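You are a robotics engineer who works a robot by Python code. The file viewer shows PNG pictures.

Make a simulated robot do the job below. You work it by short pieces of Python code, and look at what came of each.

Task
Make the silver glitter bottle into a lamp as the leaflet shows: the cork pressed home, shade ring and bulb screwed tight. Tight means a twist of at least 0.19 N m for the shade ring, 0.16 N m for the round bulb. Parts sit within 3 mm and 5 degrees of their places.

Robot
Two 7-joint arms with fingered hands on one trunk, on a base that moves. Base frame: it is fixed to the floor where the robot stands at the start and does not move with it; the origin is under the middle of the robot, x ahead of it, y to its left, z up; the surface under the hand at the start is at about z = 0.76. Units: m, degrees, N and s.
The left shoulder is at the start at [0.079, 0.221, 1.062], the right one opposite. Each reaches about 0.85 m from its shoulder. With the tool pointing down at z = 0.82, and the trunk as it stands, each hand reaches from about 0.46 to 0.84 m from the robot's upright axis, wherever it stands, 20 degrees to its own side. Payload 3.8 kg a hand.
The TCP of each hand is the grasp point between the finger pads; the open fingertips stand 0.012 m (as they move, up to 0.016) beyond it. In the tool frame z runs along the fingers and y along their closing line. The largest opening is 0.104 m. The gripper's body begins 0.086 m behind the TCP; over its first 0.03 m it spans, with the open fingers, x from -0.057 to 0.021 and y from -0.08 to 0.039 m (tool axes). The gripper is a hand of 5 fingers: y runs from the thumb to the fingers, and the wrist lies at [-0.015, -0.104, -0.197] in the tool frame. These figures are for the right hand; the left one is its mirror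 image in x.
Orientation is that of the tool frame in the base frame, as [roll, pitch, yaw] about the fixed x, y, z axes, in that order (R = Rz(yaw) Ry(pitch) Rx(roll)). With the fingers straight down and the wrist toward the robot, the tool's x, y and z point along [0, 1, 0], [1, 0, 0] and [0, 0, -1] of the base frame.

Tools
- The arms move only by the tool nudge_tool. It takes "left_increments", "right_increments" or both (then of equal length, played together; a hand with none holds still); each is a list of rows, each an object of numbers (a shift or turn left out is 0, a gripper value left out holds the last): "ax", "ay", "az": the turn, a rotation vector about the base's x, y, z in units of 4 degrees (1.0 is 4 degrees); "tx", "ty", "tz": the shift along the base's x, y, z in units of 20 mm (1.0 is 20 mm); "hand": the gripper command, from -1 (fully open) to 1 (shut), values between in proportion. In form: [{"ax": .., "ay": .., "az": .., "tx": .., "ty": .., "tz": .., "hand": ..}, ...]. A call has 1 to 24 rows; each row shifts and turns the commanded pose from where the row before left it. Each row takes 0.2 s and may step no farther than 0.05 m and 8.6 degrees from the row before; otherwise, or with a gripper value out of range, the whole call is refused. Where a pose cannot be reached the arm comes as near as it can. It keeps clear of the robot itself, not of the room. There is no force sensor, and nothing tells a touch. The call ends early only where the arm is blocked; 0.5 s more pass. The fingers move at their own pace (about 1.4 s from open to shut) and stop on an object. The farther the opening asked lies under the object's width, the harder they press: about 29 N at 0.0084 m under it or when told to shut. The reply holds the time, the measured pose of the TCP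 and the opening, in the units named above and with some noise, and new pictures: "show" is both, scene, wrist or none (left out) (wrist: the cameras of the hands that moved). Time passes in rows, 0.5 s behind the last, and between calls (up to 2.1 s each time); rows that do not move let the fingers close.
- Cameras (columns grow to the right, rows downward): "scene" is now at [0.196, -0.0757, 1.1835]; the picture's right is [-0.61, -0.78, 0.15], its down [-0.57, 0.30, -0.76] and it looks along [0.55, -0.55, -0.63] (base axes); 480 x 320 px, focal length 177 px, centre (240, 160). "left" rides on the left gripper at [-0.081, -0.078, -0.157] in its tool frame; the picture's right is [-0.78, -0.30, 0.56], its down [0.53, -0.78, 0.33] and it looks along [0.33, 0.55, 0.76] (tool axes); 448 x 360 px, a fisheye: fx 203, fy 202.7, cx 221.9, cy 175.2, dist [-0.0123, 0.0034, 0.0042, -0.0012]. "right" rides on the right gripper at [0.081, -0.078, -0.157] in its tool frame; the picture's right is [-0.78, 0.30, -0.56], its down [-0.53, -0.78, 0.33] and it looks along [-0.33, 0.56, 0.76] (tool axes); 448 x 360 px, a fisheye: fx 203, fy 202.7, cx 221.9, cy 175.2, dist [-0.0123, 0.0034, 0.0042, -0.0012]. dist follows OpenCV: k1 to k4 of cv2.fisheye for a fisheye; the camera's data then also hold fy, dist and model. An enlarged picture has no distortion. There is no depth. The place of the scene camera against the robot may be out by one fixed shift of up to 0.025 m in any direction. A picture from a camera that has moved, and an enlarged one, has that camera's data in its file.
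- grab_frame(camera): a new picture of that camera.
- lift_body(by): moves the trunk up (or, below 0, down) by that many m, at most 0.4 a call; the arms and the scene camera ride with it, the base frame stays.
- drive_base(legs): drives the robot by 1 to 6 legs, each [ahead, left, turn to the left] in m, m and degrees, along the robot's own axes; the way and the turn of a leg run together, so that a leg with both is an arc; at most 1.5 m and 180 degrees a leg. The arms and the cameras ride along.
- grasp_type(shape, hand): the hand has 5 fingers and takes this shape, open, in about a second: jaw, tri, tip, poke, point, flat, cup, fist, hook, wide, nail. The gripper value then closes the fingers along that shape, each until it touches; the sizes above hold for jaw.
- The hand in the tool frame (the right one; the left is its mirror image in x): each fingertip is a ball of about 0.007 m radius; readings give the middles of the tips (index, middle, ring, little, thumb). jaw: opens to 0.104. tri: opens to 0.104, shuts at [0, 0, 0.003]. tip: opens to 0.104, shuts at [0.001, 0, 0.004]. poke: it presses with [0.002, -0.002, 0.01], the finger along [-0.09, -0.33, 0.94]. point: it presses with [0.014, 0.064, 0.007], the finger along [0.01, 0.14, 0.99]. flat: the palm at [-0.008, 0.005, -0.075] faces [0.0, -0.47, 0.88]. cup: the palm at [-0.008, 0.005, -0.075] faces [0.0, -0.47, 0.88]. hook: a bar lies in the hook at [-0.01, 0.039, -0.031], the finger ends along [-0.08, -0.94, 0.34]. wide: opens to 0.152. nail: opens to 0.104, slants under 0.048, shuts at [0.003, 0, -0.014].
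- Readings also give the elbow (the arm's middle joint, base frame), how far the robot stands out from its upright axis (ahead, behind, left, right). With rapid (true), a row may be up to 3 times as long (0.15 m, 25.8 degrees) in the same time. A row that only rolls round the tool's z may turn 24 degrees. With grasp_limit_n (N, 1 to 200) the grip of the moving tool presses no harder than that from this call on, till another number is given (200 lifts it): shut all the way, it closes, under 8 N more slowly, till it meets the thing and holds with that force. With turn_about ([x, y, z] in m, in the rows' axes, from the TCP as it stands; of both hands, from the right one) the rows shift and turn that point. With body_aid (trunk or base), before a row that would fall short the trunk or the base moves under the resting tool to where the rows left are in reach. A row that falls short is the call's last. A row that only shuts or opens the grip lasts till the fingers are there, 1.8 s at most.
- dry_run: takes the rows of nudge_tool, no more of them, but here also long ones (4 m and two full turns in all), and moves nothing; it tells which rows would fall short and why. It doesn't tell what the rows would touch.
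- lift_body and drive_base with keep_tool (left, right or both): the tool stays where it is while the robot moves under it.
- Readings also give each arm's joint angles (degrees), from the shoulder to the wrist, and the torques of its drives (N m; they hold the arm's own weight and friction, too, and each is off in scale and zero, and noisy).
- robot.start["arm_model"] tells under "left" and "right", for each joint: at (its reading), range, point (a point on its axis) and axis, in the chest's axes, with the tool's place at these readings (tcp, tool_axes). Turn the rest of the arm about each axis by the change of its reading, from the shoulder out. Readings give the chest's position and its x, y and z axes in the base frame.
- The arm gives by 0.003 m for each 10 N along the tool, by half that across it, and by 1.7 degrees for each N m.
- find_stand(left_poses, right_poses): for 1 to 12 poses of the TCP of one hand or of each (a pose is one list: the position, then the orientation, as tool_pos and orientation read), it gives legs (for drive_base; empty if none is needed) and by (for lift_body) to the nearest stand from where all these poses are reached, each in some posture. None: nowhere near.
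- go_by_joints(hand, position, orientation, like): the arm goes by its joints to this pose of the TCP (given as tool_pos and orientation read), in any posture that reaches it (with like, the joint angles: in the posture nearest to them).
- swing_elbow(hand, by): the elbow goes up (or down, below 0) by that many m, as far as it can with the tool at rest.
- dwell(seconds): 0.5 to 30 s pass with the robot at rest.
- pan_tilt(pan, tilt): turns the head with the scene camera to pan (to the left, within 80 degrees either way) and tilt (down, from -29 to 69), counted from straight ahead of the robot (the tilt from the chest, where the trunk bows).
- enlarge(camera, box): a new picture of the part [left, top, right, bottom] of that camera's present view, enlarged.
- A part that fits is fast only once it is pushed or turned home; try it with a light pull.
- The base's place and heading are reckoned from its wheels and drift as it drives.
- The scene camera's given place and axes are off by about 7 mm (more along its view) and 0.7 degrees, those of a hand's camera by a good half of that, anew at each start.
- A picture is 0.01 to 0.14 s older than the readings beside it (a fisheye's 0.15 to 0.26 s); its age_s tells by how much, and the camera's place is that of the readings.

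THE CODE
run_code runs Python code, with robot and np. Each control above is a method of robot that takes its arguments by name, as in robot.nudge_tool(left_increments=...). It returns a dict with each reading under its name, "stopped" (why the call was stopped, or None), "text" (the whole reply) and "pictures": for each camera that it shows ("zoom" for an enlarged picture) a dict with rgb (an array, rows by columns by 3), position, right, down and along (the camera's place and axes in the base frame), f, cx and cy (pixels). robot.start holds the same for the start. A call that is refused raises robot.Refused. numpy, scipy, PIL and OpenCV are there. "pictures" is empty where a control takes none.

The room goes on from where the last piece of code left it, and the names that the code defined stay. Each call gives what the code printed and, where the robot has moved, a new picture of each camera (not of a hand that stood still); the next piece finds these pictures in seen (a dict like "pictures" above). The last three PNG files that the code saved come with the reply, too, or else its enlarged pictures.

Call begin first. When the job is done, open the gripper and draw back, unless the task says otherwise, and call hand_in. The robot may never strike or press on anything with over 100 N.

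Request:
begin()

```text
The code runs in /workdir/runs/start0.
time_s: 0.0
left_tool_pos: [0.4973, -0.0031, 1.1162]
left_orientation: [-180.0, 0.0, 89.9]
left_width: 0.1035
left_shape: jaw
left_fingertips: [[-0.0061, 0.0579, 0.0033], [0.0104, 0.0592, 0.0041], [0.0283, 0.0596, -0.0005], [0.043, 0.0579, -0.0182], [0.0003, -0.0593, 0.0025]]
left_joint angles: [113.9, 16.9, -57.4, 98.0, 65.2, -115.2, 67.9]
left_joint torques: [15.75, 1.37, 7.5, 0.52, -0.99, 0.27, 0.02]
left_elbow: [0.3578, 0.2804, 1.127]
right_tool_pos: [0.363, -0.4731, 1.1571]
right_orientation: [-180.0, -0.1, 90.1]
right_width: 0.1037
right_shape: jaw
right_fingertips: [[0.0056, 0.058, 0.003], [-0.0107, 0.0588, 0.0046], [-0.0282, 0.0593, 0.0001], [-0.0435, 0.057, -0.0193], [-0.0001, -0.059, 0.0012]]
right_joint angles: [33.0, 85.5, 42.1, 102.7, 91.0, -114.3, 10.6]
right_joint torques: [6.42, 12.84, 4.16, -1.31, -0.1, 0.7, -0.11]
right_elbow: [0.0975, -0.5141, 1.0638]
trunk travel left (down, up): [-0.15, 0.306]
robot x, y, heading: [0.0032, -0.0027, 0.0]
stands out: [0.573, 0.319, 0.353, 0.571]
chest position: [0.0413, -0.0001, 1.0724]
chest axes: [[0.97, 0.0, -0.243], [0.0, 1.0, 0.0001], [0.243, -0.0001, 0.97]]
head pan, tilt: [-39.0, 28.4]
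at 0 s; pictures: scene, right, left
```

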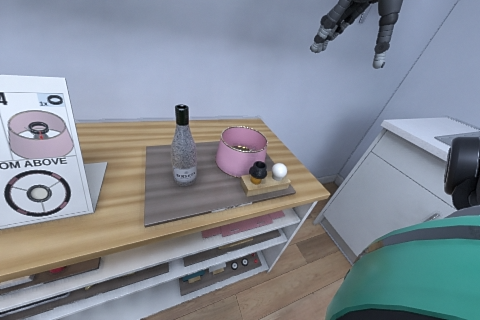

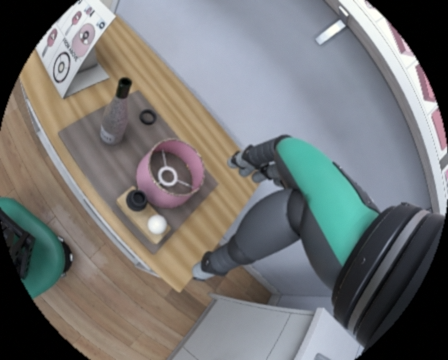

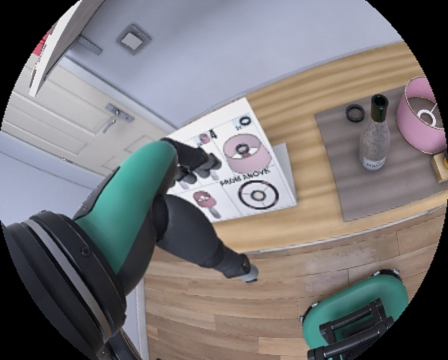

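```python
import json
print(robot.start.keys())
print(json.dumps(robot.start['arm_model'],default=str))
for k,v in robot.start['pictures'].items():
    print(k,{a:b for a,b in v.items() if a!='rgb'})
r=robot.pan_tilt(pan=5,tilt=25)
print(r['text'])
```

```text
dict_keys(['stopped', 'text', 'time_s', 'left_tool_pos', 'left_orientation', 'left_width', 'left_shape', 'left_fingertips', 'left_joint angles', 'left_joint torques', 'left_elbow', 'right_tool_pos', 'right_orientation', 'right_width', 'right_shape', 'right_fingertips', 'right_joint angles', 'right_joint torques', 'right_elbow', 'trunk travel left (down, up)', 'robot x, y, heading', 'stands out', 'chest position', 'chest axes', 'head pan, tilt', 'pictures', 'arm_model'])
{"left": {"at": [113.95, 16.92, -57.43, 98.01, 65.18, -115.17, 67.94], "range": [[-66.0, 170.0], [-23.0, 147.0], [-147.0, 147.0], [2.0, 144.0], [-164.0, 164.0], [-115.0, 115.0], [-172.0, 172.0]], "point": [[0.0397, 0.1522, 0.0002], [0.0397, 0.2212, 0.0002], [0.1163, 0.2467, 0.0342], [0.2951, 0.2824, 0.1311], [0.3085, 0.1995, 0.2008], [0.2826, 0.0124, 0.3194], [0.3254, 0.0125, 0.2848]], "axis": [[0.0, -1.0, 0.0001], [-0.4062, 0.0001, 0.9138], [-0.8742, -0.2911, -0.3885], [0.4855, -0.5151, -0.7064], [0.1163, 0.8389, -0.5317], [-0.5826, -0.3759, -0.7206], [-0.7775, -0.0005, 0.6289]], "slides": [false, false, false, false, false, false, false], "tcp": [0.4318, -0.0025, 0.1533], "tool_axes": [[-0.0007, 1.0, 0.0], [0.9702, 0.0007, 0.2424], [0.2424, 0.0001, -0.9702]]}, "right": {"at": [32.97, 85.47, 42.11, 102.67, 90.98, -114.32, 10.56], "range": [[-66.0, 170.0], [-23.0, 147.0], [-147.0, 147.0], [2.0, 144.0], [-164.0, 164.0], [-115.0, 115.0], [-172.0, 172.0]], "point": [[0.0397, -0.152, 0.0002], [0.0396, -0.221, 0.0002], [0.0434, -0.3083, -0.0056], [0.0599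, -0.5137, 0.0094], [0.0882, -0.5252, 0.1141], [0.1424, -0.488, 0.3272], [0.1851, -0.488, 0.2926]], "axis": [[0.0, -1.0, 0.0001], [-0.8388, 0.0, -0.5444], [0.043, -0.9969, -0.0662], [-0.9651, -0.0586, 0.2553], [0.2427, 0.1671, 0.9556], [0.1151, -0.9831, 0.1426], [0.7778, -0.0001, -0.6285]], "slides": [false, false, false, false, false, false, false], "tcp": [0.2916, -0.473, 0.1612], "tool_axes": [[0.0, 1.0, -0.0001], [0.97, 0.0, 0.243], [0.243, -0.0001, -0.97]]}}
scene {'position': array([ 0.196 , -0.0757,  1.1835]), 'right': array([-0.6099, -0.7777,  0.1527]), 'down': array([-0.5727,  0.2993, -0.7632]), 'along': array([ 0.5478, -0.5529, -0.6279]), 'f': 176.8, 'cx': 240.0, 'cy': 160.0, 'age_s': 0.046}
right {'position': array([ 0.2855, -0.3916,  1.3149]), 'right': array([ 0.2965, -0.7763,  0.5563]), 'down': array([-0.7765, -0.5351, -0.3328]), 'along': array([ 0.556 , -0.3333, -0.7614]), 'f': 203.0, 'cx': 221.9, 'cy': 175.2, 'fy': 202.7, 'dist': array([-0.0123,  0.0034,  0.0042, -0.0012]), 'model': 'fisheye', 'age_s': 0.166}
left {'position': array([ 0.4181, -0.0836,  1.2737]), 'right': array([-0.2949, -0.7761, -0.5573]), 'down': array([-0.7783,  0.5335, -0.3312]), 'along': array([ 0.5544,  0.3361, -0.7614]), 'f': 203.0, 'cx': 221.9, 'cy': 175.2, 'fy': 202.7, 'dist': array([-0.0123,  0.0034,  0.0042, -0.0012]), 'model': 'fisheye', 'age_s': 0.228}
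time_s: 1.5
left_tool_pos: [0.4972, -0.0031, 1.1162]
left_orientation: [-180.0, 0.0, 89.9]
left_width: 0.1035
left_shape: jaw
left_fingertips: [[-0.0061, 0.0579, 0.0033], [0.0104, 0.0592, 0.0041], [0.0283, 0.0596, -0.0005], [0.043, 0.0579, -0.0182], [0.0003, -0.0593, 0.0025]]
left_joint angles: [113.9, 16.9, -57.4, 98.0, 65.2, -115.2, 67.9]
left_joint torques: [16.51, 1.48, 7.45, 0.45, -0.96, 0.21, -0.04]
left_elbow: [0.3578, 0.2804, 1.127]
right_tool_pos: [0.363, -0.4731, 1.1571]
right_orientation: [-180.0, -0.1, 90.1]
right_width: 0.1037
right_shape: jaw
right_fingertips: [[0.0056, 0.058, 0.003], [-0.0107, 0.0588, 0.0046], [-0.0282, 0.0593, 0.0001], [-0.0435, 0.057, -0.0193], [-0.0001, -0.059, 0.0012]]
right_joint angles: [33.0, 85.5, 42.1, 102.7, 91.0, -114.3, 10.6]
right_joint torques: [6.31, 12.86, 4.02, -1.19, -0.13, 0.68, -0.11]
right_elbow: [0.0975, -0.5141, 1.0638]
trunk travel left (down, up): [-0.15, 0.306]
robot x, y, heading: [0.0032, -0.0027, 0.0]
stands out: [0.573, 0.319, 0.353, 0.571]
chest position: [0.0413, -0.0001, 1.0724]
chest axes: [[0.97, 0.0, -0.243], [0.0, 1.0, 0.0001], [0.243, -0.0001, 0.97]]
head pan, tilt: [5.1, 25.0]
at 2 s; pictures: scene
```

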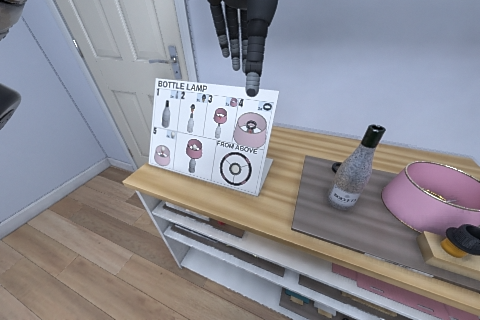

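```python
from PIL import Image
def save(p,name,s=1):
    im=Image.fromarray(p['rgb'] if isinstance(p,dict) else p)
    if s!=1: im=im.resize((int(im.width*s),int(im.height*s)),Image.LANCZOS)
    im.save(name)
r=robot.enlarge(camera='scene',box=[140,70,290,200]);save(r['pictures']['zoom'],'a.png');print(r['pictures']['zoom']['rgb'].shape)
r=robot.enlarge(camera='scene',box=[145,75,225,135]);save(r['pictures']['zoom'],'b.png')
r=robot.enlarge(camera='scene',box=[200,90,285,195]);save(r['pictures']['zoom'],'c.png')
```

```text
(320, 480, 3)
at 2 s; pictures: a.png, b.png, c.png
```

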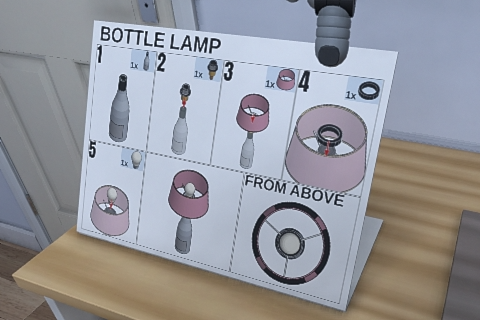

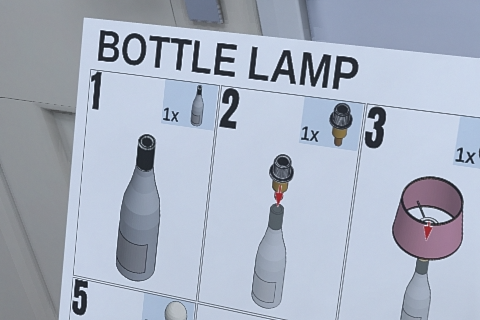

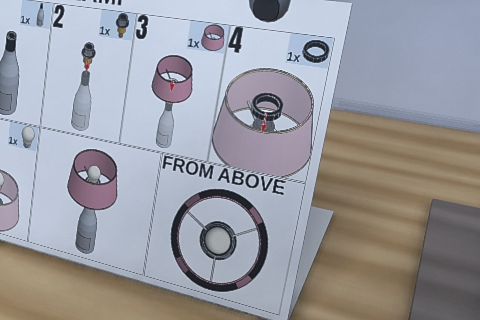

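```python
def zoom(cam,box):
    r=robot.enlarge(camera=cam,box=box);return r['pictures']['zoom']
def mosaic(ps,name,cols=2):
    ims=[p['rgb'] if isinstance(p,dict) else p for p in ps]
    h=max(i.shape[0] for i in ims);w=max(i.shape[1] for i in ims)
    rows=(len(ims)+cols-1)//cols
    M=np.zeros((rows*h,cols*w,3),np.uint8)
    for k,i in enumerate(ims):
        M[(k//cols)*h:(k//cols)*h+i.shape[0],(k%cols)*w:(k%cols)*w+i.shape[1]]=i
    Image.fromarray(M).save(name)
mosaic([zoom('scene',b) for b in ([175,88,215,128],[200,92,245,140],[228,98,278,152],[145,125,185,170],[175,130,215,178],[210,145,262,192])],'a.png',3)
r=robot.pan_tilt(pan=-35,tilt=30)
```

```text
at 3 s; pictures: scene, a.png
```

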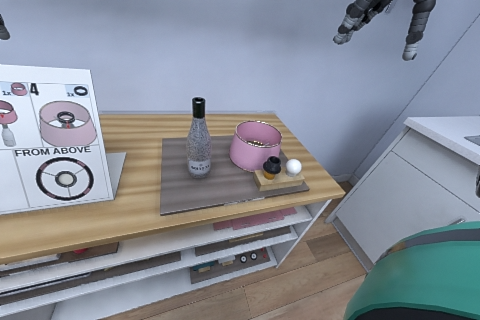

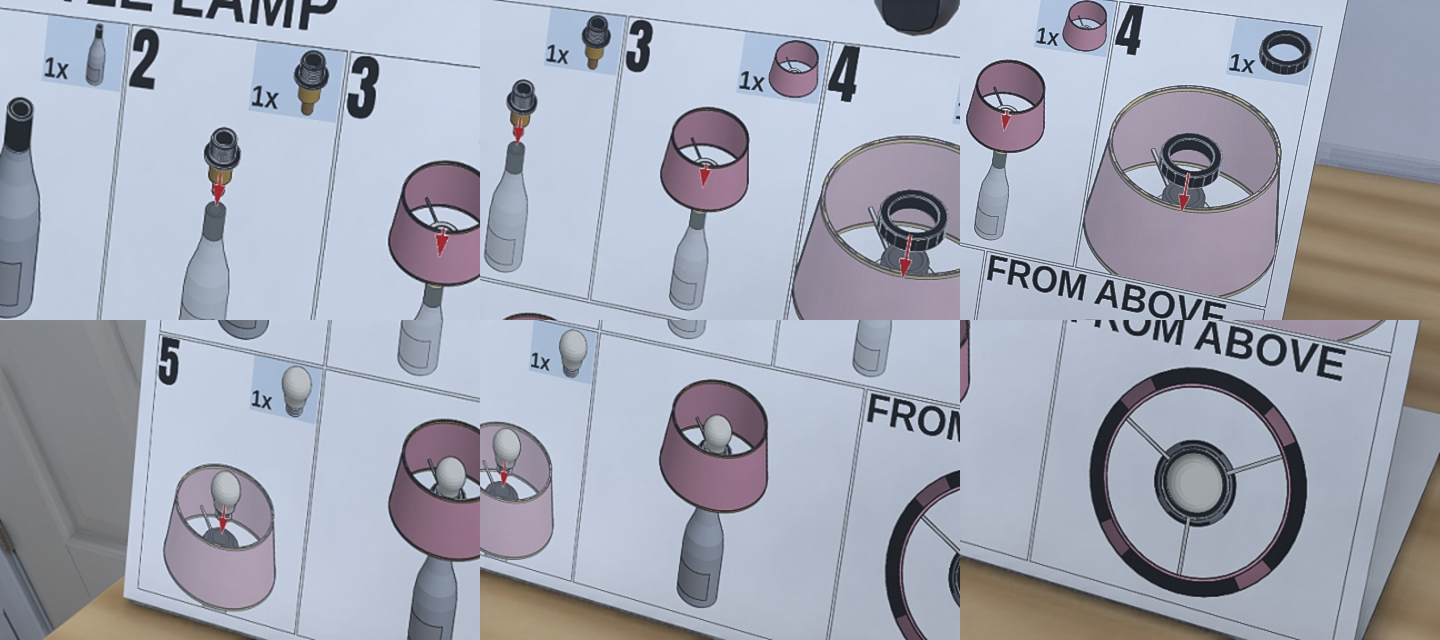

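```python
Z={}
Z['s1']=zoom('scene',[155,90,245,190]);Z['s2']=zoom('scene',[225,115,315,200])
Z['s3']=zoom('scene',[250,148,310,195]);Z['s4']=zoom('scene',[180,92,220,130])
Z['r1']=zoom('right',[90,70,220,250]);Z['r2']=zoom('right',[115,130,210,245]);Z['l1']=zoom('left',[330,70,448,200])
mosaic([Z[k] for k in ['s1','s2','s3','s4']],'a.png')
mosaic([Z[k] for k in ['r1','r2','l1']],'b.png',3)
for k,v in Z.items(): print(k,{a:b for a,b in v.items() if a!='rgb'},v['rgb'].shape)
```

```text
s1 {'position': array([ 0.1994, -0.0684,  1.1794]), 'right': array([-0.5551, -0.8201,  0.1389]), 'down': array([-0.6072,  0.2854, -0.7415]), 'along': array([ 0.5685, -0.496 , -0.6564]), 'f': 565.9, 'cx': 368.0, 'cy': 224.0, 'age_s': 0.021} (320, 480, 3)
s2 {'position': array([ 0.1994, -0.0684,  1.1794]), 'right': array([-0.5551, -0.8201,  0.1389]), 'down': array([-0.6072,  0.2854, -0.7415]), 'along': array([ 0.5685, -0.496 , -0.6564]), 'f': 665.8, 'cx': 127.1, 'cy': 169.4, 'age_s': 0.021} (320, 480, 3)
s3 {'position': array([ 0.1994, -0.0684,  1.1794]), 'right': array([-0.5551, -0.8201,  0.1389]), 'down': array([-0.6072,  0.2854, -0.7415]), 'along': array([ 0.5685, -0.496 , -0.6564]), 'f': 1204.0, 'cx': -32.3, 'cy': 81.7, 'age_s': 0.021} (320, 480, 3)
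s4 {'position': array([ 0.1994, -0.0684,  1.1794]), 'right': array([-0.5551, -0.8201,  0.1389]), 'down': array([-0.6072,  0.2854, -0.7415]), 'along': array([ 0.5685, -0.496 , -0.6564]), 'f': 1489.2, 'cx': 576.8, 'cy': 572.6, 'age_s': 0.021} (320, 480, 3)
r1 {'position': array([ 0.2855, -0.3916,  1.3149]), 'right': array([ 0.2965, -0.7763,  0.5563]), 'down': array([-0.7765, -0.5351, -0.3328]), 'along': array([ 0.556 , -0.3333, -0.7614]), 'f': 388.8, 'cx': 394.0, 'cy': 268.6, 'age_s': 0.174} (448, 448, 3)
r2 {'position': array([ 0.2855, -0.3916,  1.3149]), 'right': array([ 0.2965, -0.7763,  0.5563]), 'down': array([-0.7765, -0.5351, -0.3328]), 'along': array([ 0.556 , -0.3333, -0.7614]), 'f': 686.7, 'cx': 454.2, 'cy': 172.8, 'age_s': 0.174} (448, 448, 3)
l1 {'position': array([ 0.4181, -0.0836,  1.2737]), 'right': array([-0.2948, -0.7761, -0.5574]), 'down': array([-0.7782,  0.5335, -0.3313]), 'along': array([ 0.5545,  0.3361, -0.7613]), 'f': 104.4, 'cx': 223.8, 'cy': 223.8, 'age_s': 0.236} (448, 448, 3)
at 3 s; pictures: a.png, b.png
```

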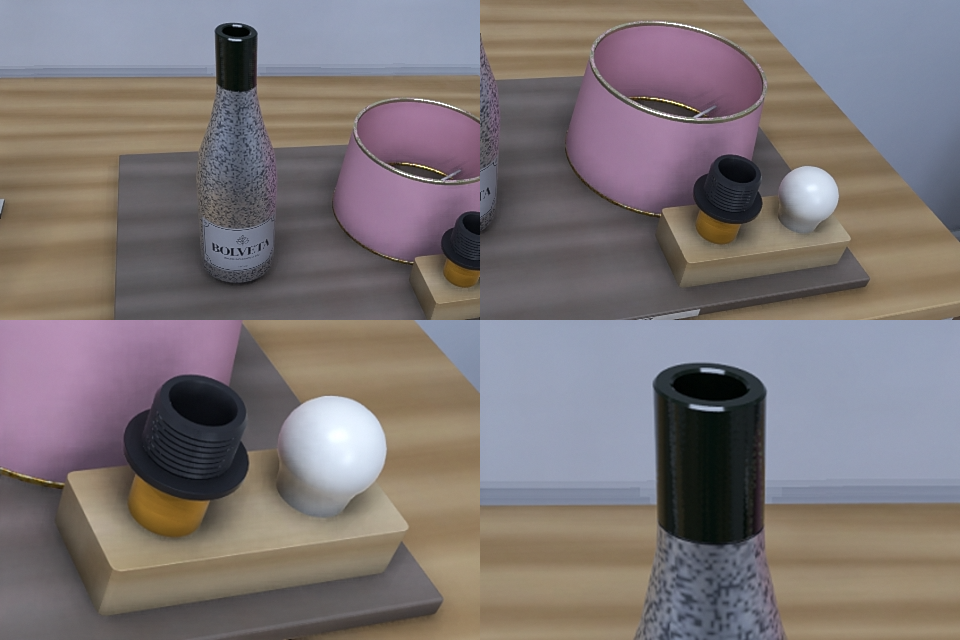

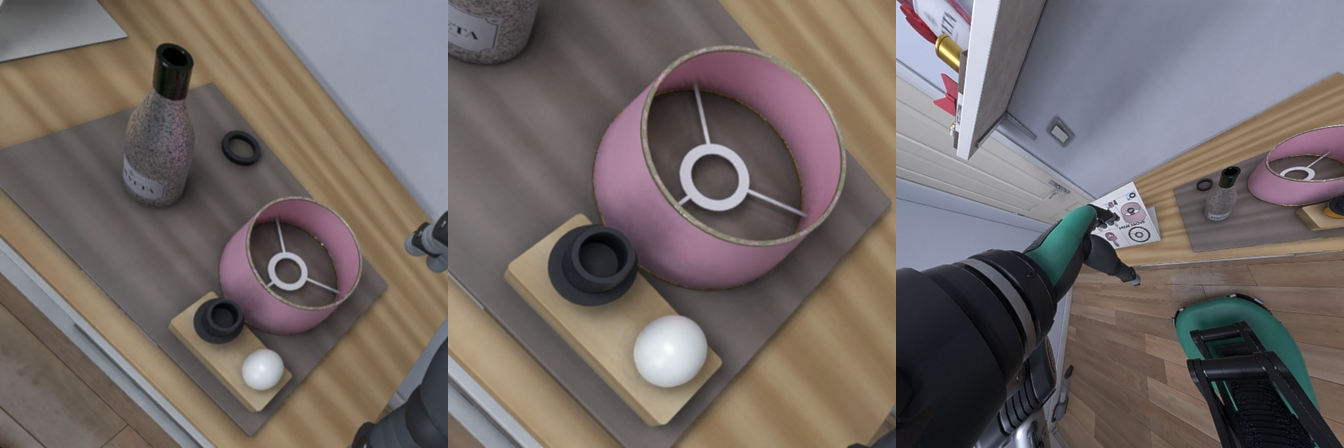

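```python
import cv2
from scipy.spatial.transform import Rotation as Rot
from scipy.optimize import least_squares
np.set_printoptions(precision=4,suppress=True,linewidth=160)
def camR(p): return np.array([p['right'],p['down'],p['along']]).T
def ray(p,u,v):
    if p.get('model')=='fisheye':
        x=(u-p['cx'])/p['f'];y=(v-p['cy'])/p['fy'];td=np.hypot(x,y);t=td;k=p['dist']
        for _ in range(20): t=td/(1+k[0]*t**2+k[1]*t**4+k[2]*t**6+k[3]*t**8)
        d=np.array([np.sin(t)*x/max(td,1e-9),np.sin(t)*y/max(td,1e-9),np.cos(t)])
    else:
        d=np.array([(u-p['cx'])/p['f'],(v-p['cy'])/p.get('fy',p['f']),1.])
    d=camR(p)@d
    return np.array(p['position']),d/np.linalg.norm(d)
def proj(p,X):
    X=np.atleast_2d(X);c=(X-p['position'])@camR(p)
    if p.get('model')=='fisheye':
        r=np.hypot(c[:,0],c[:,1]);t=np.arctan2(r,c[:,2]);k=p['dist'];td=t*(1+k[0]*t**2+k[1]*t**4+k[2]*t**6+k[3]*t**8)
        return np.c_[p['cx']+p['f']*td*c[:,0]/r,p['cy']+p['fy']*td*c[:,1]/r]
    return np.c_[p['cx']+p['f']*c[:,0]/c[:,2],p['cy']+p.get('fy',p['f'])*c[:,1]/c[:,2]]
def tri(obs):
    A=np.zeros((3,3));b=np.zeros(3);rs=[ray(*o) for o in obs]
    for o,d in rs:
        M=np.eye(3)-np.outer(d,d);A+=M;b+=M@o
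    X=np.linalg.solve(A,b)
    return X,np.array([np.linalg.norm(np.cross(X-o,d)) for o,d in rs])
def onz(p,u,v,z):
    o,d=ray(p,u,v);return o+d*(z-o[2])/d[2]
print('mouth',tri([(Z['s4'],230,65),(Z['r1'],175,55),(Z['l1'],1231-896,170)]))
print('socket',tri([(Z['s3'],201,80),(Z['r2'],153,252)]))
print('bulb',tri([(Z['s3'],332,128),(Z['r2'],222,351)]))
print('mat FL',tri([(Z['s1'],120,156),(Z['r1'],213,83)]))
print('mat NR',tri([(Z['s3'],441,278),(Z['r1'],252,434)]))
print('block',tri([(Z['s3'],105,250),(Z['r2'],58,271)]),tri([(Z['s3'],408,203),(Z['r2'],212,425)]))
print('ring',tri([(Z['r1'],241,148),(Z['l1'],1205-896,185)]))
print('hub',tri([(Z['r1'],288,271),(Z['l1'],1297-896,174)]))
for z in(.76,.77):print(onz(Z['r1'],213,83,z),onz(Z['r1'],252,434,z),onz(Z['r1'],386,286,z),onz(Z['r1'],241,148,z))
```

```text
mouth (array([ 0.5703, -0.2483,  1.0014]), array([0.014 , 0.0039, 0.0117]))
socket (array([ 0.4395, -0.4148,  0.8475]), array([0.0035, 0.0035]))
bulb (array([ 0.4137, -0.4931,  0.8075]), array([0.0038, 0.0038]))
mat FL (array([ 0.8323, -0.1937,  0.7244]), array([0.0052, 0.0052]))
mat NR (array([ 0.3484, -0.5341,  0.7439]), array([0.0025, 0.0025]))
block (array([ 0.4232, -0.3709,  0.7716]), array([0.0063, 0.0063])) (array([ 0.3719, -0.5162,  0.7832]), array([0.0048, 0.0048]))
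ring (array([ 0.692 , -0.3073,  0.7847]), array([0.0038, 0.0038]))
hub (array([ 0.5488, -0.4615,  0.8007]), array([0.0009, 0.0009]))
[ 0.7935 -0.209   0.76  ] [ 0.3444 -0.5308  0.76  ] [ 0.6484 -0.632   0.76  ] [ 0.7158 -0.3042  0.76  ]
[ 0.7843 -0.2123  0.77  ] [ 0.3433 -0.5283  0.77  ] [ 0.6418 -0.6277  0.77  ] [ 0.7081 -0.3058  0.77  ]
at 3 s; pictures: none, as the robot has not moved
```

```python
import time
AM=robot.start['arm_model']
def fk(h,q,full=False):
    m=AM[h];R=np.eye(3);t=np.zeros(3);pts=[];axs=[]
    for i in range(7):
        a=np.array(m['axis'][i]);a=a/np.linalg.norm(a);p=np.array(m['point'][i])
        pts.append(R@p+t);axs.append(R@a)
        Ri=Rot.from_rotvec(a*np.radians(q[i]-m['at'][i])).as_matrix()
        t=R@(p-Ri@p)+t;R=R@Ri
    P=R@np.array(m['tcp'])+t;T=R@np.array(m['tool_axes']).T
    return (P,T,np.array(pts),np.array(axs)) if full else (P,T)
def chest(r): return np.array(r['chest position']),np.array(r['chest axes']).T
def RPY(o): return Rot.from_euler('xyz',o,degrees=True).as_matrix()
def toRPY(R): return Rot.from_matrix(R).as_euler('xyz',degrees=True)
c,C=chest(robot.start)
for h in('left','right'):
    P,T=fk(h,robot.start[h+'_joint angles']);print(c+C@P,robot.start[h+'_tool_pos'],toRPY(C@T))
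    P,T,pts,axs=fk(h,robot.start[h+'_joint angles'],True)
    print('tool frame pts',(pts-P)@T,'\naxes',axs@T)
print([m for m in dir(robot) if not m.startswith('_')])
r=robot.dry_run(right_increments=[{'az':-22.5},{'az':45}]);print(r['text'])
```

```text
[ 0.4973 -0.0026  1.1159] [0.4973, -0.0031, 1.1162] [-179.8894   -0.0315   89.996 ]
tool frame pts [[ 0.1547 -0.4173  0.0538]
 [ 0.2237 -0.4173  0.0539]
 [ 0.2492 -0.3348  0.0394]
 [ 0.2848 -0.1378 -0.0113]
 [ 0.202  -0.108  -0.0758]
 [ 0.015  -0.1045 -0.1973]
 [ 0.0151 -0.0713 -0.1534]] 
axes [[-1.      0.0001 -0.0005]
 [ 0.0006 -0.173  -0.9849]
 [-0.2909 -0.9424  0.1653]
 [-0.5159  0.3001  0.8024]
 [ 0.8384 -0.0156  0.5448]
 [-0.3761 -0.74    0.5577]
 [ 0.     -0.6019 -0.7986]]
[ 0.3633 -0.4729  1.1581] [0.363, -0.4731, 1.1571] [179.9619   0.0185  89.9931]
tool frame pts [[ 0.3208 -0.2835  0.0949]
 [ 0.2518 -0.2836  0.0949]
 [ 0.1645 -0.2814  0.1014]
 [-0.0409 -0.2617  0.0909]
 [-0.0523 -0.2088 -0.0038]
 [-0.015  -0.1044 -0.1973]
 [-0.015  -0.0714 -0.1533]] 
axes [[-1.      0.0001  0.0003]
 [ 0.     -0.946   0.3241]
 [-0.9969  0.0256  0.0746]
 [-0.0585 -0.8739 -0.4824]
 [ 0.1677  0.4678 -0.8677]
 [-0.983   0.1468 -0.1107]
 [-0.      0.6017  0.7987]]
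['Refused', 'start']
right hand would fall short: row 1, 2 (row 1: joint 1, 6 at its end (1 is at the shoulder); short by 0.001 m and 65.0 degrees; another posture of the arm reaches the last pose; with body_aid the robot looks for a place from which the rows are in reach)
right fingertips at the last pose, as now bent (base frame): [[0.357, -0.415, 1.154], [0.374, -0.414, 1.153], [0.391, -0.414, 1.157], [0.406, -0.416, 1.176], [0.363, -0.532, 1.155]]
at 3 s; pictures: scene
```

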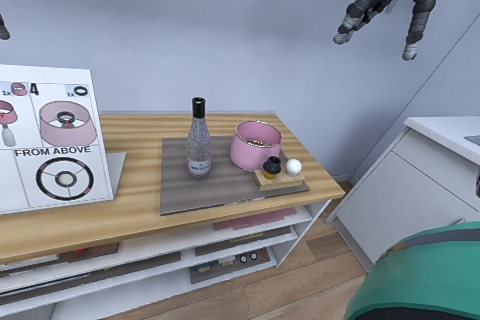

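```python
def brief(r,hs=('left','right')):
    print('t',r['time_s'],'stopped',r['stopped'],'chest',r['chest position'],r['chest axes'][0],'base',r['robot x, y, heading'])
    for h in hs: print(h,r[h+'_tool_pos'],r[h+'_orientation'],'w',r[h+'_width'],'q',r[h+'_joint angles'],'tau',r[h+'_joint torques'])
r=robot.lift_body(by=0.15);brief(r);print(r['text'][-300:])
for s in('tri','tip','nail','wide','jaw'):
    r=robot.grasp_type(shape=s,hand='right');print(s,r['right_width'],r['right_fingertips'])
    for g in(0,):
        r=robot.nudge_tool(right_increments=[{'hand':g}]);print('  ',g,r['right_width'],r['right_fingertips'])
    r=robot.nudge_tool(right_increments=[{'hand':-1}])
```

```text
t 5.5 stopped None chest [-0.0101, -0.0001, 1.229] [0.9978, 0.0, -0.066] base [0.0032, -0.0027, 0.0]
left [0.497, -0.0028, 1.2635] [-179.7, -0.1, 89.9] w 0.1035 q [95.4, 11.6, -51.2, 90.0, 51.6, -115.1, 57.4] tau [17.84, 0.38, 7.09, 1.19, -0.93, 0.37, -0.09]
right [0.3642, -0.4736, 1.3048] [-180.0, -0.2, 90.1] w 0.1037 q [41.9, 91.2, 11.2, 99.2, 93.3, -101.9, 9.7] tau [7.0, 11.18, 5.63, -1.93, -0.03, 0.72, -0.11]
, -0.5137, 1.2527]
trunk travel left (down, up): [-0.3, 0.156]
robot x, y, heading: [0.0032, -0.0027, 0.0]
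stands out: [0.574, 0.319, 0.33, 0.569]
chest position: [-0.0101, -0.0001, 1.229]
chest axes: [[0.9978, 0.0, -0.066], [0.0, 1.0, 0.0003], [0.066, -0.0003, 0.9978]]
head pan, tilt: [-34.9, 29.9]
tri 0.1021 [[0.0094, 0.0578, 0.0025], [-0.0084, 0.0587, 0.0039], [-0.0252, -0.0073, -0.0532], [-0.0363, -0.0098, -0.0549], [-0.0001, -0.059, 0.0012]]
   0 0.0513 [[0.0092, 0.0324, 0.0045], [-0.0093, 0.0327, 0.0044], [-0.0253, -0.0072, -0.0553], [-0.0355, -0.0084, -0.0622], [0.0002, -0.0341, 0.0029]]
tip 0.0985 [[0.0002, 0.0581, 0.0016], [-0.0077, -0.003, -0.0436], [-0.0253, -0.0072, -0.0553], [-0.0355, -0.0084, -0.0622], [0.0006, -0.0582, 0.0022]]
   0 0.051 [[-0.0002, 0.0319, 0.004], [-0.0087, -0.0043, -0.0466], [-0.0253, -0.0072, -0.0553], [-0.0363, -0.008, -0.0608], [0.0003, -0.0336, 0.0029]]
nail 0.0934 [[0.0002, 0.0541, 0.0041], [-0.0087, -0.0043, -0.0466], [-0.0253, -0.0072, -0.0553], [-0.0363, -0.008, -0.0608], [0.0004, -0.059, 0.0014]]
   0 0.0515 [[0.0005, 0.0332, -0.011], [-0.0087, -0.0043, -0.0466], [-0.025, -0.0068, -0.0553], [-0.0364, -0.0085, -0.0626], [-0.0002, -0.0334, -0.0126]]
wide 0.15 [[0.0065, 0.082, -0.0127], [-0.0121, 0.0801, -0.0122], [-0.0286, 0.0763, -0.0127], [-0.0469, 0.0691, -0.0291], [-0.0012, -0.0828, -0.013]]
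   0 0.0766 [[0.0059, 0.0446, 0.0049], [-0.0108, 0.0457, 0.0039], [-0.0276, 0.0457, -0.0003], [-0.0417, 0.0459, -0.0139], [0.0, -0.0458, 0.0033]]
jaw 0.0991 [[0.0056, 0.058, 0.0023], [-0.0104, 0.0631, 0.002], [-0.0277, 0.0652, -0.001], [-0.0443, 0.0634, -0.0225], [0.001, -0.0611, 0.0014]]
   0 0.0516 [[0.0066, 0.0333, 0.0037], [-0.0101, 0.0325, 0.0039], [-0.0266, 0.0342, -0.0002], [-0.0435, 0.0357, -0.012], [0.0001, -0.0328, 0.003]]
at 41 s; pictures: scene, right, left
```

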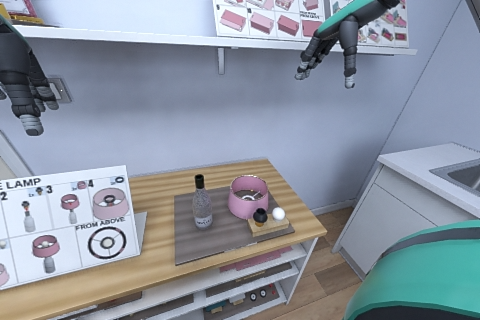

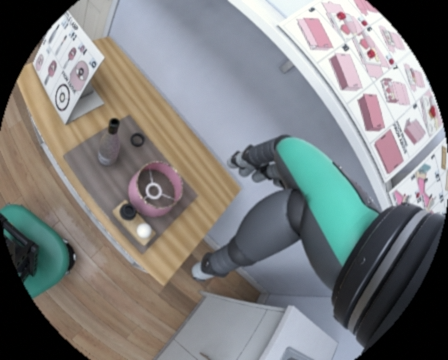

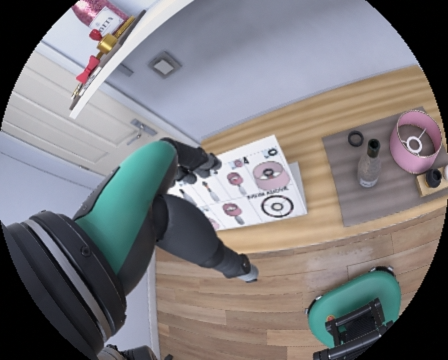

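```python
S1={k:seen[k] for k in seen}
for k in S1: save(S1[k],k+'.png',2.5)
print({k:S1[k]['position'] for k in S1})
```

```text
{'scene': array([ 0.126 , -0.0684,  1.3638]), 'right': array([ 0.2843, -0.3927,  1.4634]), 'left': array([ 0.4196, -0.0834,  1.4235])}
at 41 s; pictures: scene.png, right.png, left.png
```

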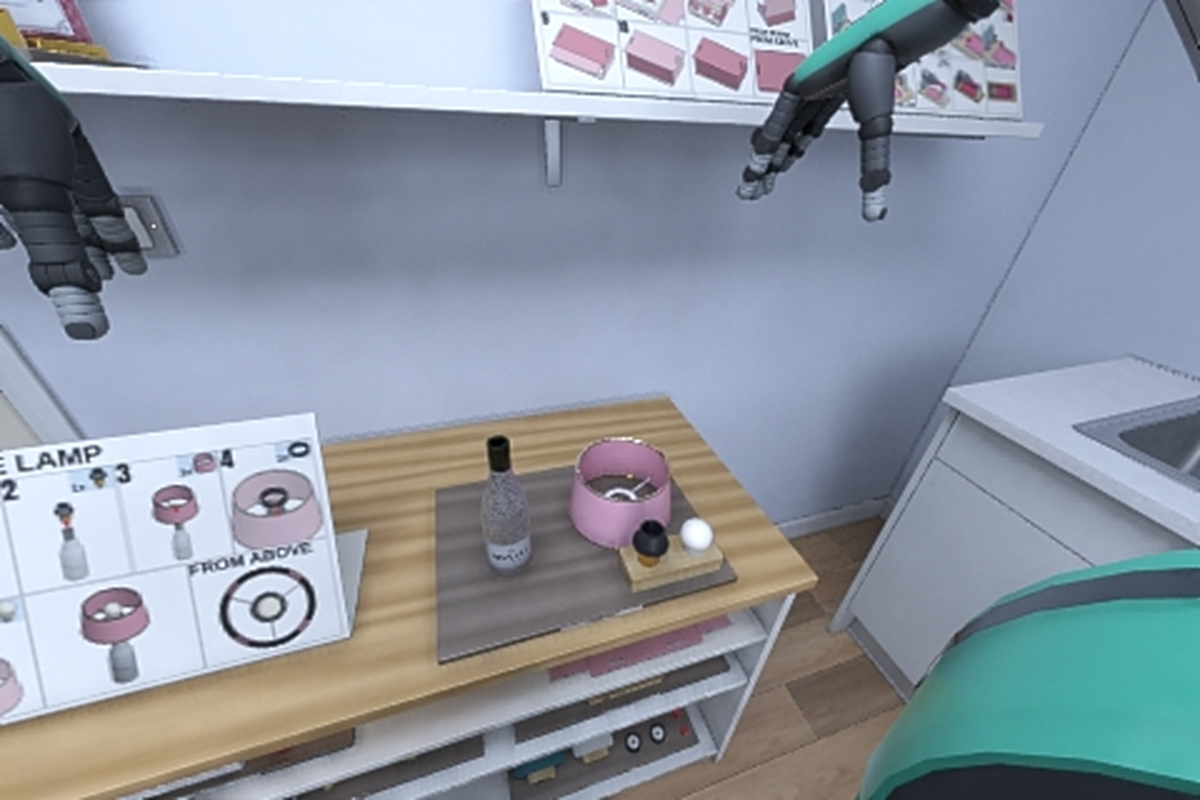

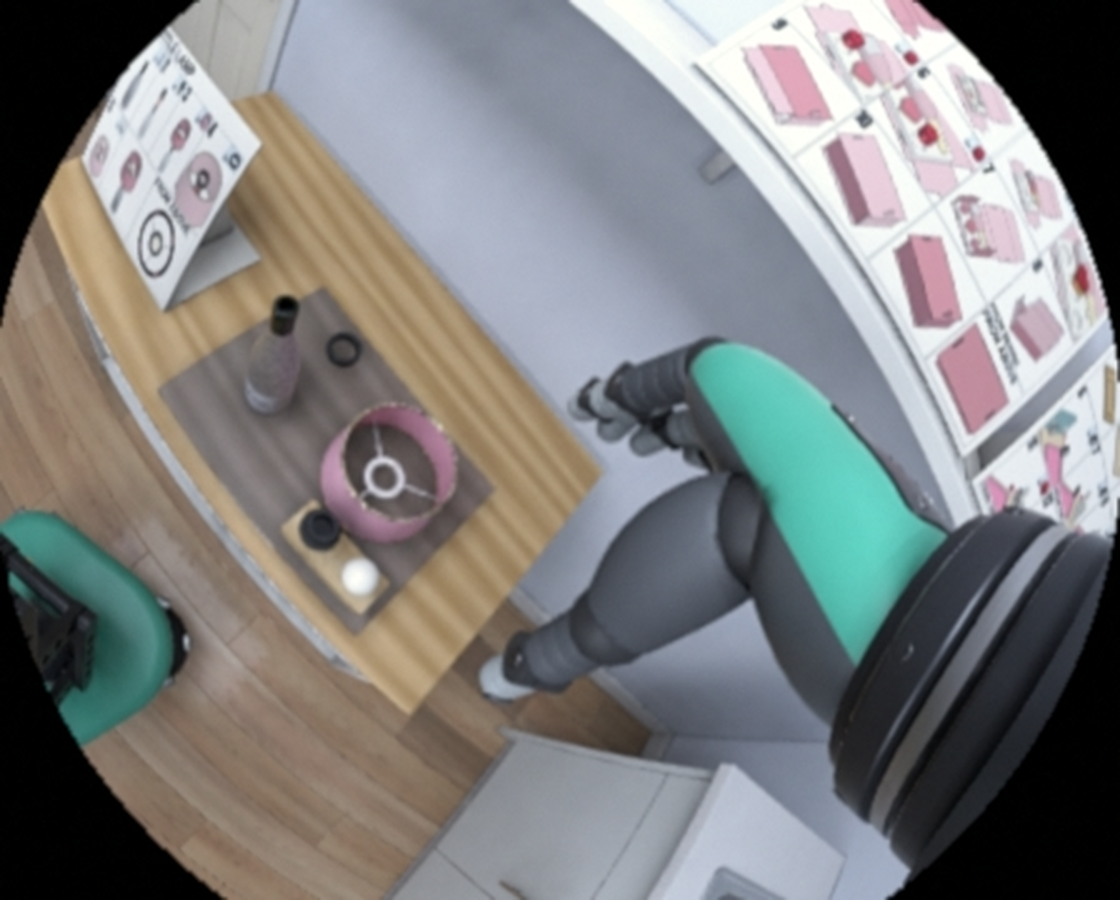

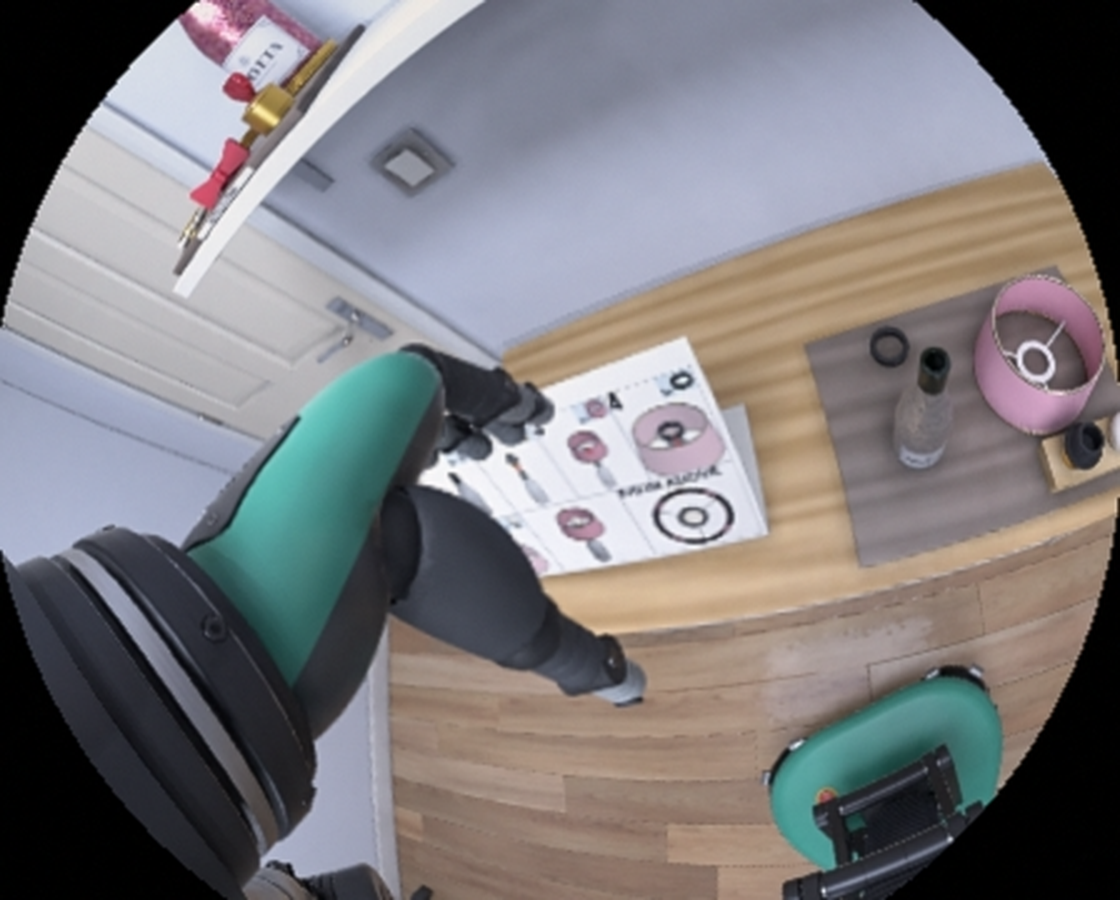

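```python
def o(k,u,v): return (S1[k],u/2.5,v/2.5)
print('leaflet top corner',tri([o('right',260,146),o('left',685,337)]),tri([o('right',260,146),o('left',685,337),o('scene',313,413)]))
print('leaflet low corner',tri([o('right',165,309),o('left',768,533)]))
print('leaflet foot',tri([o('right',260,259),o('left',746,405)]))
for n,a,b in [('matFL',(324,288),(806,346)),('matNL',(159,388),(861,567)),('matFR',(495,489),(1056,266)),('ring',(343,349),(889,346)),('mouth',(286,305),(935,358)),('hub',(384,477),(1034,361)),('sock',(320,524),(1089,438))]:
    print(n,tri([o('right',*a),o('left',*b)]))
print('table corners',onz(*o('right',410,715),.76),onz(*o('right',603,472),.76),onz(*o('right',272,92),.76),onz(*o('right',43,190),.76))
print('bracket',tri([o('right',706,180),o('scene',554,186)]))
print('leaflet on shelf corner',tri([o('right',696,66),o('scene',543,90)]))
print('base front',onz(*o('right',170,640),.2),onz(*o('left',860,712),.2),onz(*o('left',860,712),.1))
print('counter',tri([o('right',724,764),o('scene',947,390)]))
```

```text
leaflet top corner (array([ 0.7212, -0.0756,  1.0225]), array([0.0008, 0.0008])) (array([ 0.7353, -0.0606,  1.0093]), array([0.0045, 0.0151, 0.0192]))
leaflet low corner (array([ 0.5815, -0.0297,  0.7658]), array([0.0029, 0.0029]))
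leaflet foot (array([ 0.7549, -0.0914,  0.7669]), array([0.0009, 0.0009]))
matFL (array([ 0.7779, -0.2144,  0.7697]), array([0.001, 0.001]))
matNL (array([ 0.4775, -0.1138,  0.7737]), array([0.0018, 0.0018]))
matFR (array([ 0.639 , -0.6272,  0.7749]), array([0.0013, 0.0013]))
ring (array([ 0.6956, -0.3074,  0.7834]), array([0.0003, 0.0003]))
mouth (array([ 0.5644, -0.2563,  1.0076]), array([0.0001, 0.0001]))
hub (array([ 0.5514, -0.4621,  0.7942]), array([0.0003, 0.0003]))
sock (array([ 0.4269, -0.4134,  0.8705]), array([0.0001, 0.0001]))
table corners [ 0.2672 -0.6449  0.76  ] [ 0.8    -0.8187  0.76  ] [1.1429 0.2355 0.76  ] [0.6163 0.3679 0.76  ]
bracket (array([ 0.9966, -0.5709,  1.2287]), array([0.0075, 0.0075]))
leaflet on shelf corner (array([ 0.7744, -0.4269,  1.3824]), array([0.0054, 0.0054]))
base front [ 0.1454 -0.2439  0.2   ] [0.2238 0.0043 0.2   ] [0.2078 0.0115 0.1   ]
counter (array([ 0.3386, -1.1305,  0.9097]), array([0.0095, 0.0095]))
at 41 s; pictures: none, as the robot has not moved
```

```python
def Rz(a): return Rot.from_euler('z',a,degrees=True).as_matrix()
RD=np.array([[0,1,0],[1,0,0],[0,0,-1.]]).T
def down(yaw): return Rz(yaw)@RD
def rotm(a,th):
    K=np.array([[0,-a[2],a[1]],[a[2],0,-a[0]],[-a[1],a[0],0]]);return np.eye(3)+np.sin(th)*K+(1-np.cos(th))*K@K
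_A={h:dict(ax=np.array(AM[h]['axis'])/np.linalg.norm(AM[h]['axis'],axis=1)[:,None],pt=np.array(AM[h]['point']),at=np.array(AM[h]['at']),tcp=np.array(AM[h]['tcp']),T=Rot.from_matrix(np.array(AM[h]['tool_axes']).T).as_matrix(),rg=np.array(AM[h]['range'])) for h in AM}
def fk(h,q,full=False):
    m=_A[h];R=np.eye(3);t=np.zeros(3);pts=[];axs=[]
    for i in range(7):
        a=m['ax'][i];p=m['pt'][i];pts.append(R@p+t);axs.append(R@a)
        Ri=rotm(a,np.radians(q[i]-m['at'][i]));t=R@(p-Ri@p)+t;R=R@Ri
    P=R@m['tcp']+t;T=R@m['T']
    return (P,T,np.array(pts),np.array(axs)) if full else (P,T)
def jac(h,q):
    P,T,pts,axs=fk(h,q,True);return P,T,np.vstack([np.cross(axs,P-pts).T,axs.T])
def ik(h,P,T,q0,ch,it=60):
    c,C=ch;P=C.T@(P-c);T=C.T@T;rg=_A[h]['rg'];q=np.array(q0,float);mid=rg.mean(1);half=(rg[:,1]-rg[:,0])/2
    for k in range(it):
        p,t,J=jac(h,q);e=np.r_[P-p,cv2.Rodrigues(T@t.T)[0].ravel()]
        W=np.array([1,1,1,.3,.3,.3]);J=J*W[:,None];e=e*W
        Ji=J.T@np.linalg.inv(J@J.T+1e-4*np.eye(6));s=(q-mid)/half
        dq=Ji@e+(np.eye(7)-Ji@J)@(-0.3*s**5)*(k<it-12)
        n=np.abs(dq).max()
        if n>.3:dq*=.3/n
        q=np.clip(q+np.degrees(dq),rg[:,0],rg[:,1])
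    p,t=fk(h,q);err=np.linalg.norm(P-p)+.3*np.linalg.norm(cv2.Rodrigues(T@t.T)[0])
    return q,err,np.minimum(q-rg[:,0],rg[:,1]-q).min()
ch=(np.array([-0.013,0,1.229]),chest(r)[1])
q0=np.array(r['right_joint angles'])
def yawrange(P,ch):
    q,e,m=ik('right',P,down(20),q0,ch)
    if e>.002: return None
    out=[]
    for s in(-1,1):
        qq=q;y=20
        while abs(y)<200:
            qq,e,m=ik('right',P,down(y+s*15),qq,ch,25)
            if e>.002:break
            y+=s*15
        out.append(y)
    return out
for z in(1.05,.78):
  for X in(.42,.5,.58,.66):
    print(z,X,[yawrange(np.array([X,Y,z]),ch) for Y in(0.05,-.05,-.15,-.3)])
```

```text
1.05 0.42 [[-100, 185], [-100, 200], [-100, 200], [-130, 155]]
1.05 0.5 [[-85, 155], [-115, 155], [-130, 155], [-145, 140]]
1.05 0.58 [None, None, [-100, 110], [-115, 95]]
1.05 0.66 [None, None, None, [-25, 20]]
0.78 0.42 [[-85, 170], [-85, 200], [-100, 200], [-160, 200]]
0.78 0.5 [[-70, 110], [-100, 125], [-145, 140], [-160, 125]]
0.78 0.58 [[-40, 65], [-70, 80], [-85, 80], [-100, 65]]
0.78 0.66 [None, [-25, 35], [-40, 35], [-55, 20]]
at 41 s; pictures: none, as the robot has not moved
```

```python
r=robot.drive_base(legs=[[0,0,-18.5],[0.115,0.04,0]]);brief(r);print(r['stands out'])
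r=robot.pan_tilt(pan=-20,tilt=45);brief(r)
```

```text
t 43.7 stopped None chest [0.1091, 0.0061, 1.2293] [0.9455, -0.3194, -0.0629] base [0.1201, 0.0032, -18.4]
left [0.5896, -0.1604, 1.2665] [-180.0, -0.1, 71.4] w 0.1035 q [95.6, 11.5, -51.2, 89.9, 51.6, -115.1, 57.4] tau [17.35, 1.24, 6.48, 1.93, -1.05, 0.34, 0.06]
right [0.3108, -0.5623, 1.3068] [179.6, -0.1, 71.3] w 0.099 q [41.9, 91.3, 11.3, 99.1, 93.3, -102.0, 9.7] tau [7.42, 10.11, 5.39, -1.29, -0.16, 0.64, -0.07]
[0.57, 0.38, 0.328, 0.57]
t 44.9 stopped None chest [0.1126, 0.0055, 1.2293] [0.9455, -0.3192, -0.0651] base [0.1201, 0.0032, -18.4]
left [0.5924, -0.1592, 1.2658] [-179.8, -0.2, 71.4] w 0.1035 q [95.6, 11.5, -51.2, 89.9, 51.6, -115.1, 57.4] tau [17.5, 0.96, 7.28, 1.7, -0.9, 0.37, 0.02]
right [0.3133, -0.563, 1.3073] [179.7, 0.0, 71.3] w 0.099 q [41.9, 91.3, 11.3, 99.1, 93.4, -101.9, 9.7] tau [7.23, 10.93, 5.49, -1.7, -0.13, 0.69, -0.07]
at 45 s; pictures: scene, right, left
```

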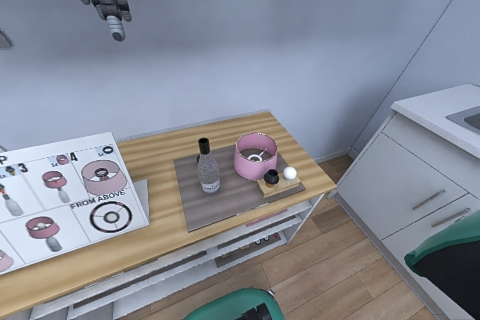

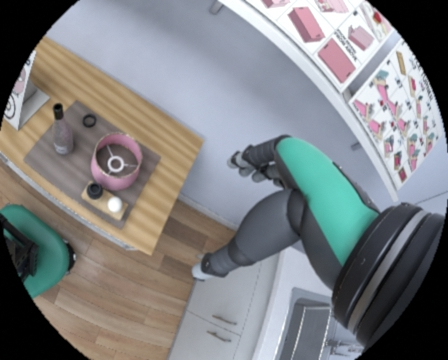

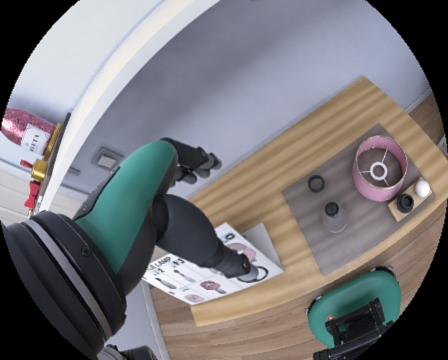

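```python
HD=-18.4;B0=np.array([0.1201,0.0032,0])
def W(x,y,z): return B0+Rz(HD)@np.array([x,y,z])
def toB(P): return Rz(-HD)@(np.array(P)-B0)
def dn(yaw): return down(yaw+HD)
last=r
def pose(h,r=None):
    r=r or last;return np.array(r[h+'_tool_pos']),RPY(r[h+'_orientation'])
def rows_for(dP,rv,step=.03,astep=6,hand=None,n=None):
    n=n or max(1,int(np.ceil(max(np.linalg.norm(dP)/step,np.linalg.norm(rv)/astep))))
    row=dict(zip(['tx','ty','tz'],map(float,np.array(dP)/n/.02)));row.update(zip(['ax','ay','az'],map(float,np.array(rv)/n/4)))
    if hand is not None: row['hand']=float(hand)
    return [dict(row) for _ in range(n)]
def send(h,rows,**kw):
    global last
    for i in range(0,len(rows),24):
        last=robot.nudge_tool(**{h+'_increments':rows[i:i+24]},**kw)
        if last['stopped']: print('STOPPED',last['stopped']);break
    return last
def rel(h,dP=(0,0,0),rv=(0,0,0),step=.03,astep=6,hand=None,**kw): return send(h,rows_for(dP,rv,step,astep,hand),**kw)
def delta(h,P,R):
    p,t=pose(h);return (np.array(P)-p if P is not None else np.zeros(3)),(Rot.from_matrix(R@t.T).as_rotvec(degrees=True) if R is not None else np.zeros(3))
def move(h,P,R=None,step=.03,astep=6,hand=None,quiet=False,**kw):
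    d,rv=delta(h,P,R);rel(h,d,rv,step,astep,hand,**kw);d,rv=delta(h,P,R)
    if not quiet: print(h,'err mm',d*1000,'deg',rv,'q',last[h+'_joint angles'],'chest',last['chest position'])
    return last
def dry(h,P,R=None):
    d,rv=delta(h,P,R);print(robot.dry_run(**{h+'_increments':rows_for(d,rv,n=8)})['text'][:400])
def rest(t=.5):
    global last
    last=robot.dwell(seconds=t);return last
def grab(cam):
    return robot.grab_frame(camera=cam)['pictures'][cam]
dry('left',W(.40,.25,1.15),dn(-30))
move('left',W(.40,.25,1.15),dn(-30))
dry('right',W(.45,-.33,1.08),dn(0))
move('right',W(.45,-.33,1.08),dn(0))
for i in range(4): rest();print(last['right_tool_pos'],last['right_orientation'],last['chest position'])
```

```text
every row is in reach
left fingertips at the last pose, as now bent (base frame): [[0.612, 0.067, 1.147], [0.625, 0.077, 1.146], [0.639, 0.088, 1.149], [0.648, 0.1, 1.168], [0.539, 0.158, 1.147]]
left err mm [1.7627 0.6594 1.6   ] deg [ 0.2741 -0.1577 -0.1003] q [69.0, 86.4, -41.8, 129.0, 95.2, -73.0, 14.6] chest [0.1112, 0.0054, 1.2287]
every row is in reach
right fingertips at the last pose, as now bent (base frame): [[0.501, -0.464, 1.077], [0.496, -0.48, 1.076], [0.492, -0.497, 1.08], [0.485, -0.51, 1.099], [0.388, -0.433, 1.078]]
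right err mm [-0.27    0.9288  1.    ] deg [-0.2213 -0.0323 -0.3002] q [20.7, 65.3, 1.6, 124.3, 60.1, -87.6, 29.8] chest [0.1118, 0.0053, 1.2317]
[0.4432, -0.4528, 1.0791] [-179.9, -0.2, 71.9] [0.1119, 0.0053, 1.2317]
[0.4432, -0.4529, 1.0792] [-179.9, -0.2, 71.9] [0.1119, 0.0053, 1.2317]
[0.4431, -0.4529, 1.0792] [-179.9, -0.2, 71.9] [0.1119, 0.0053, 1.2317]
[0.4431, -0.4529, 1.0792] [-179.9, -0.2, 71.9] [0.1119, 0.0053, 1.2317]
at 52 s; pictures: scene, right, left
```

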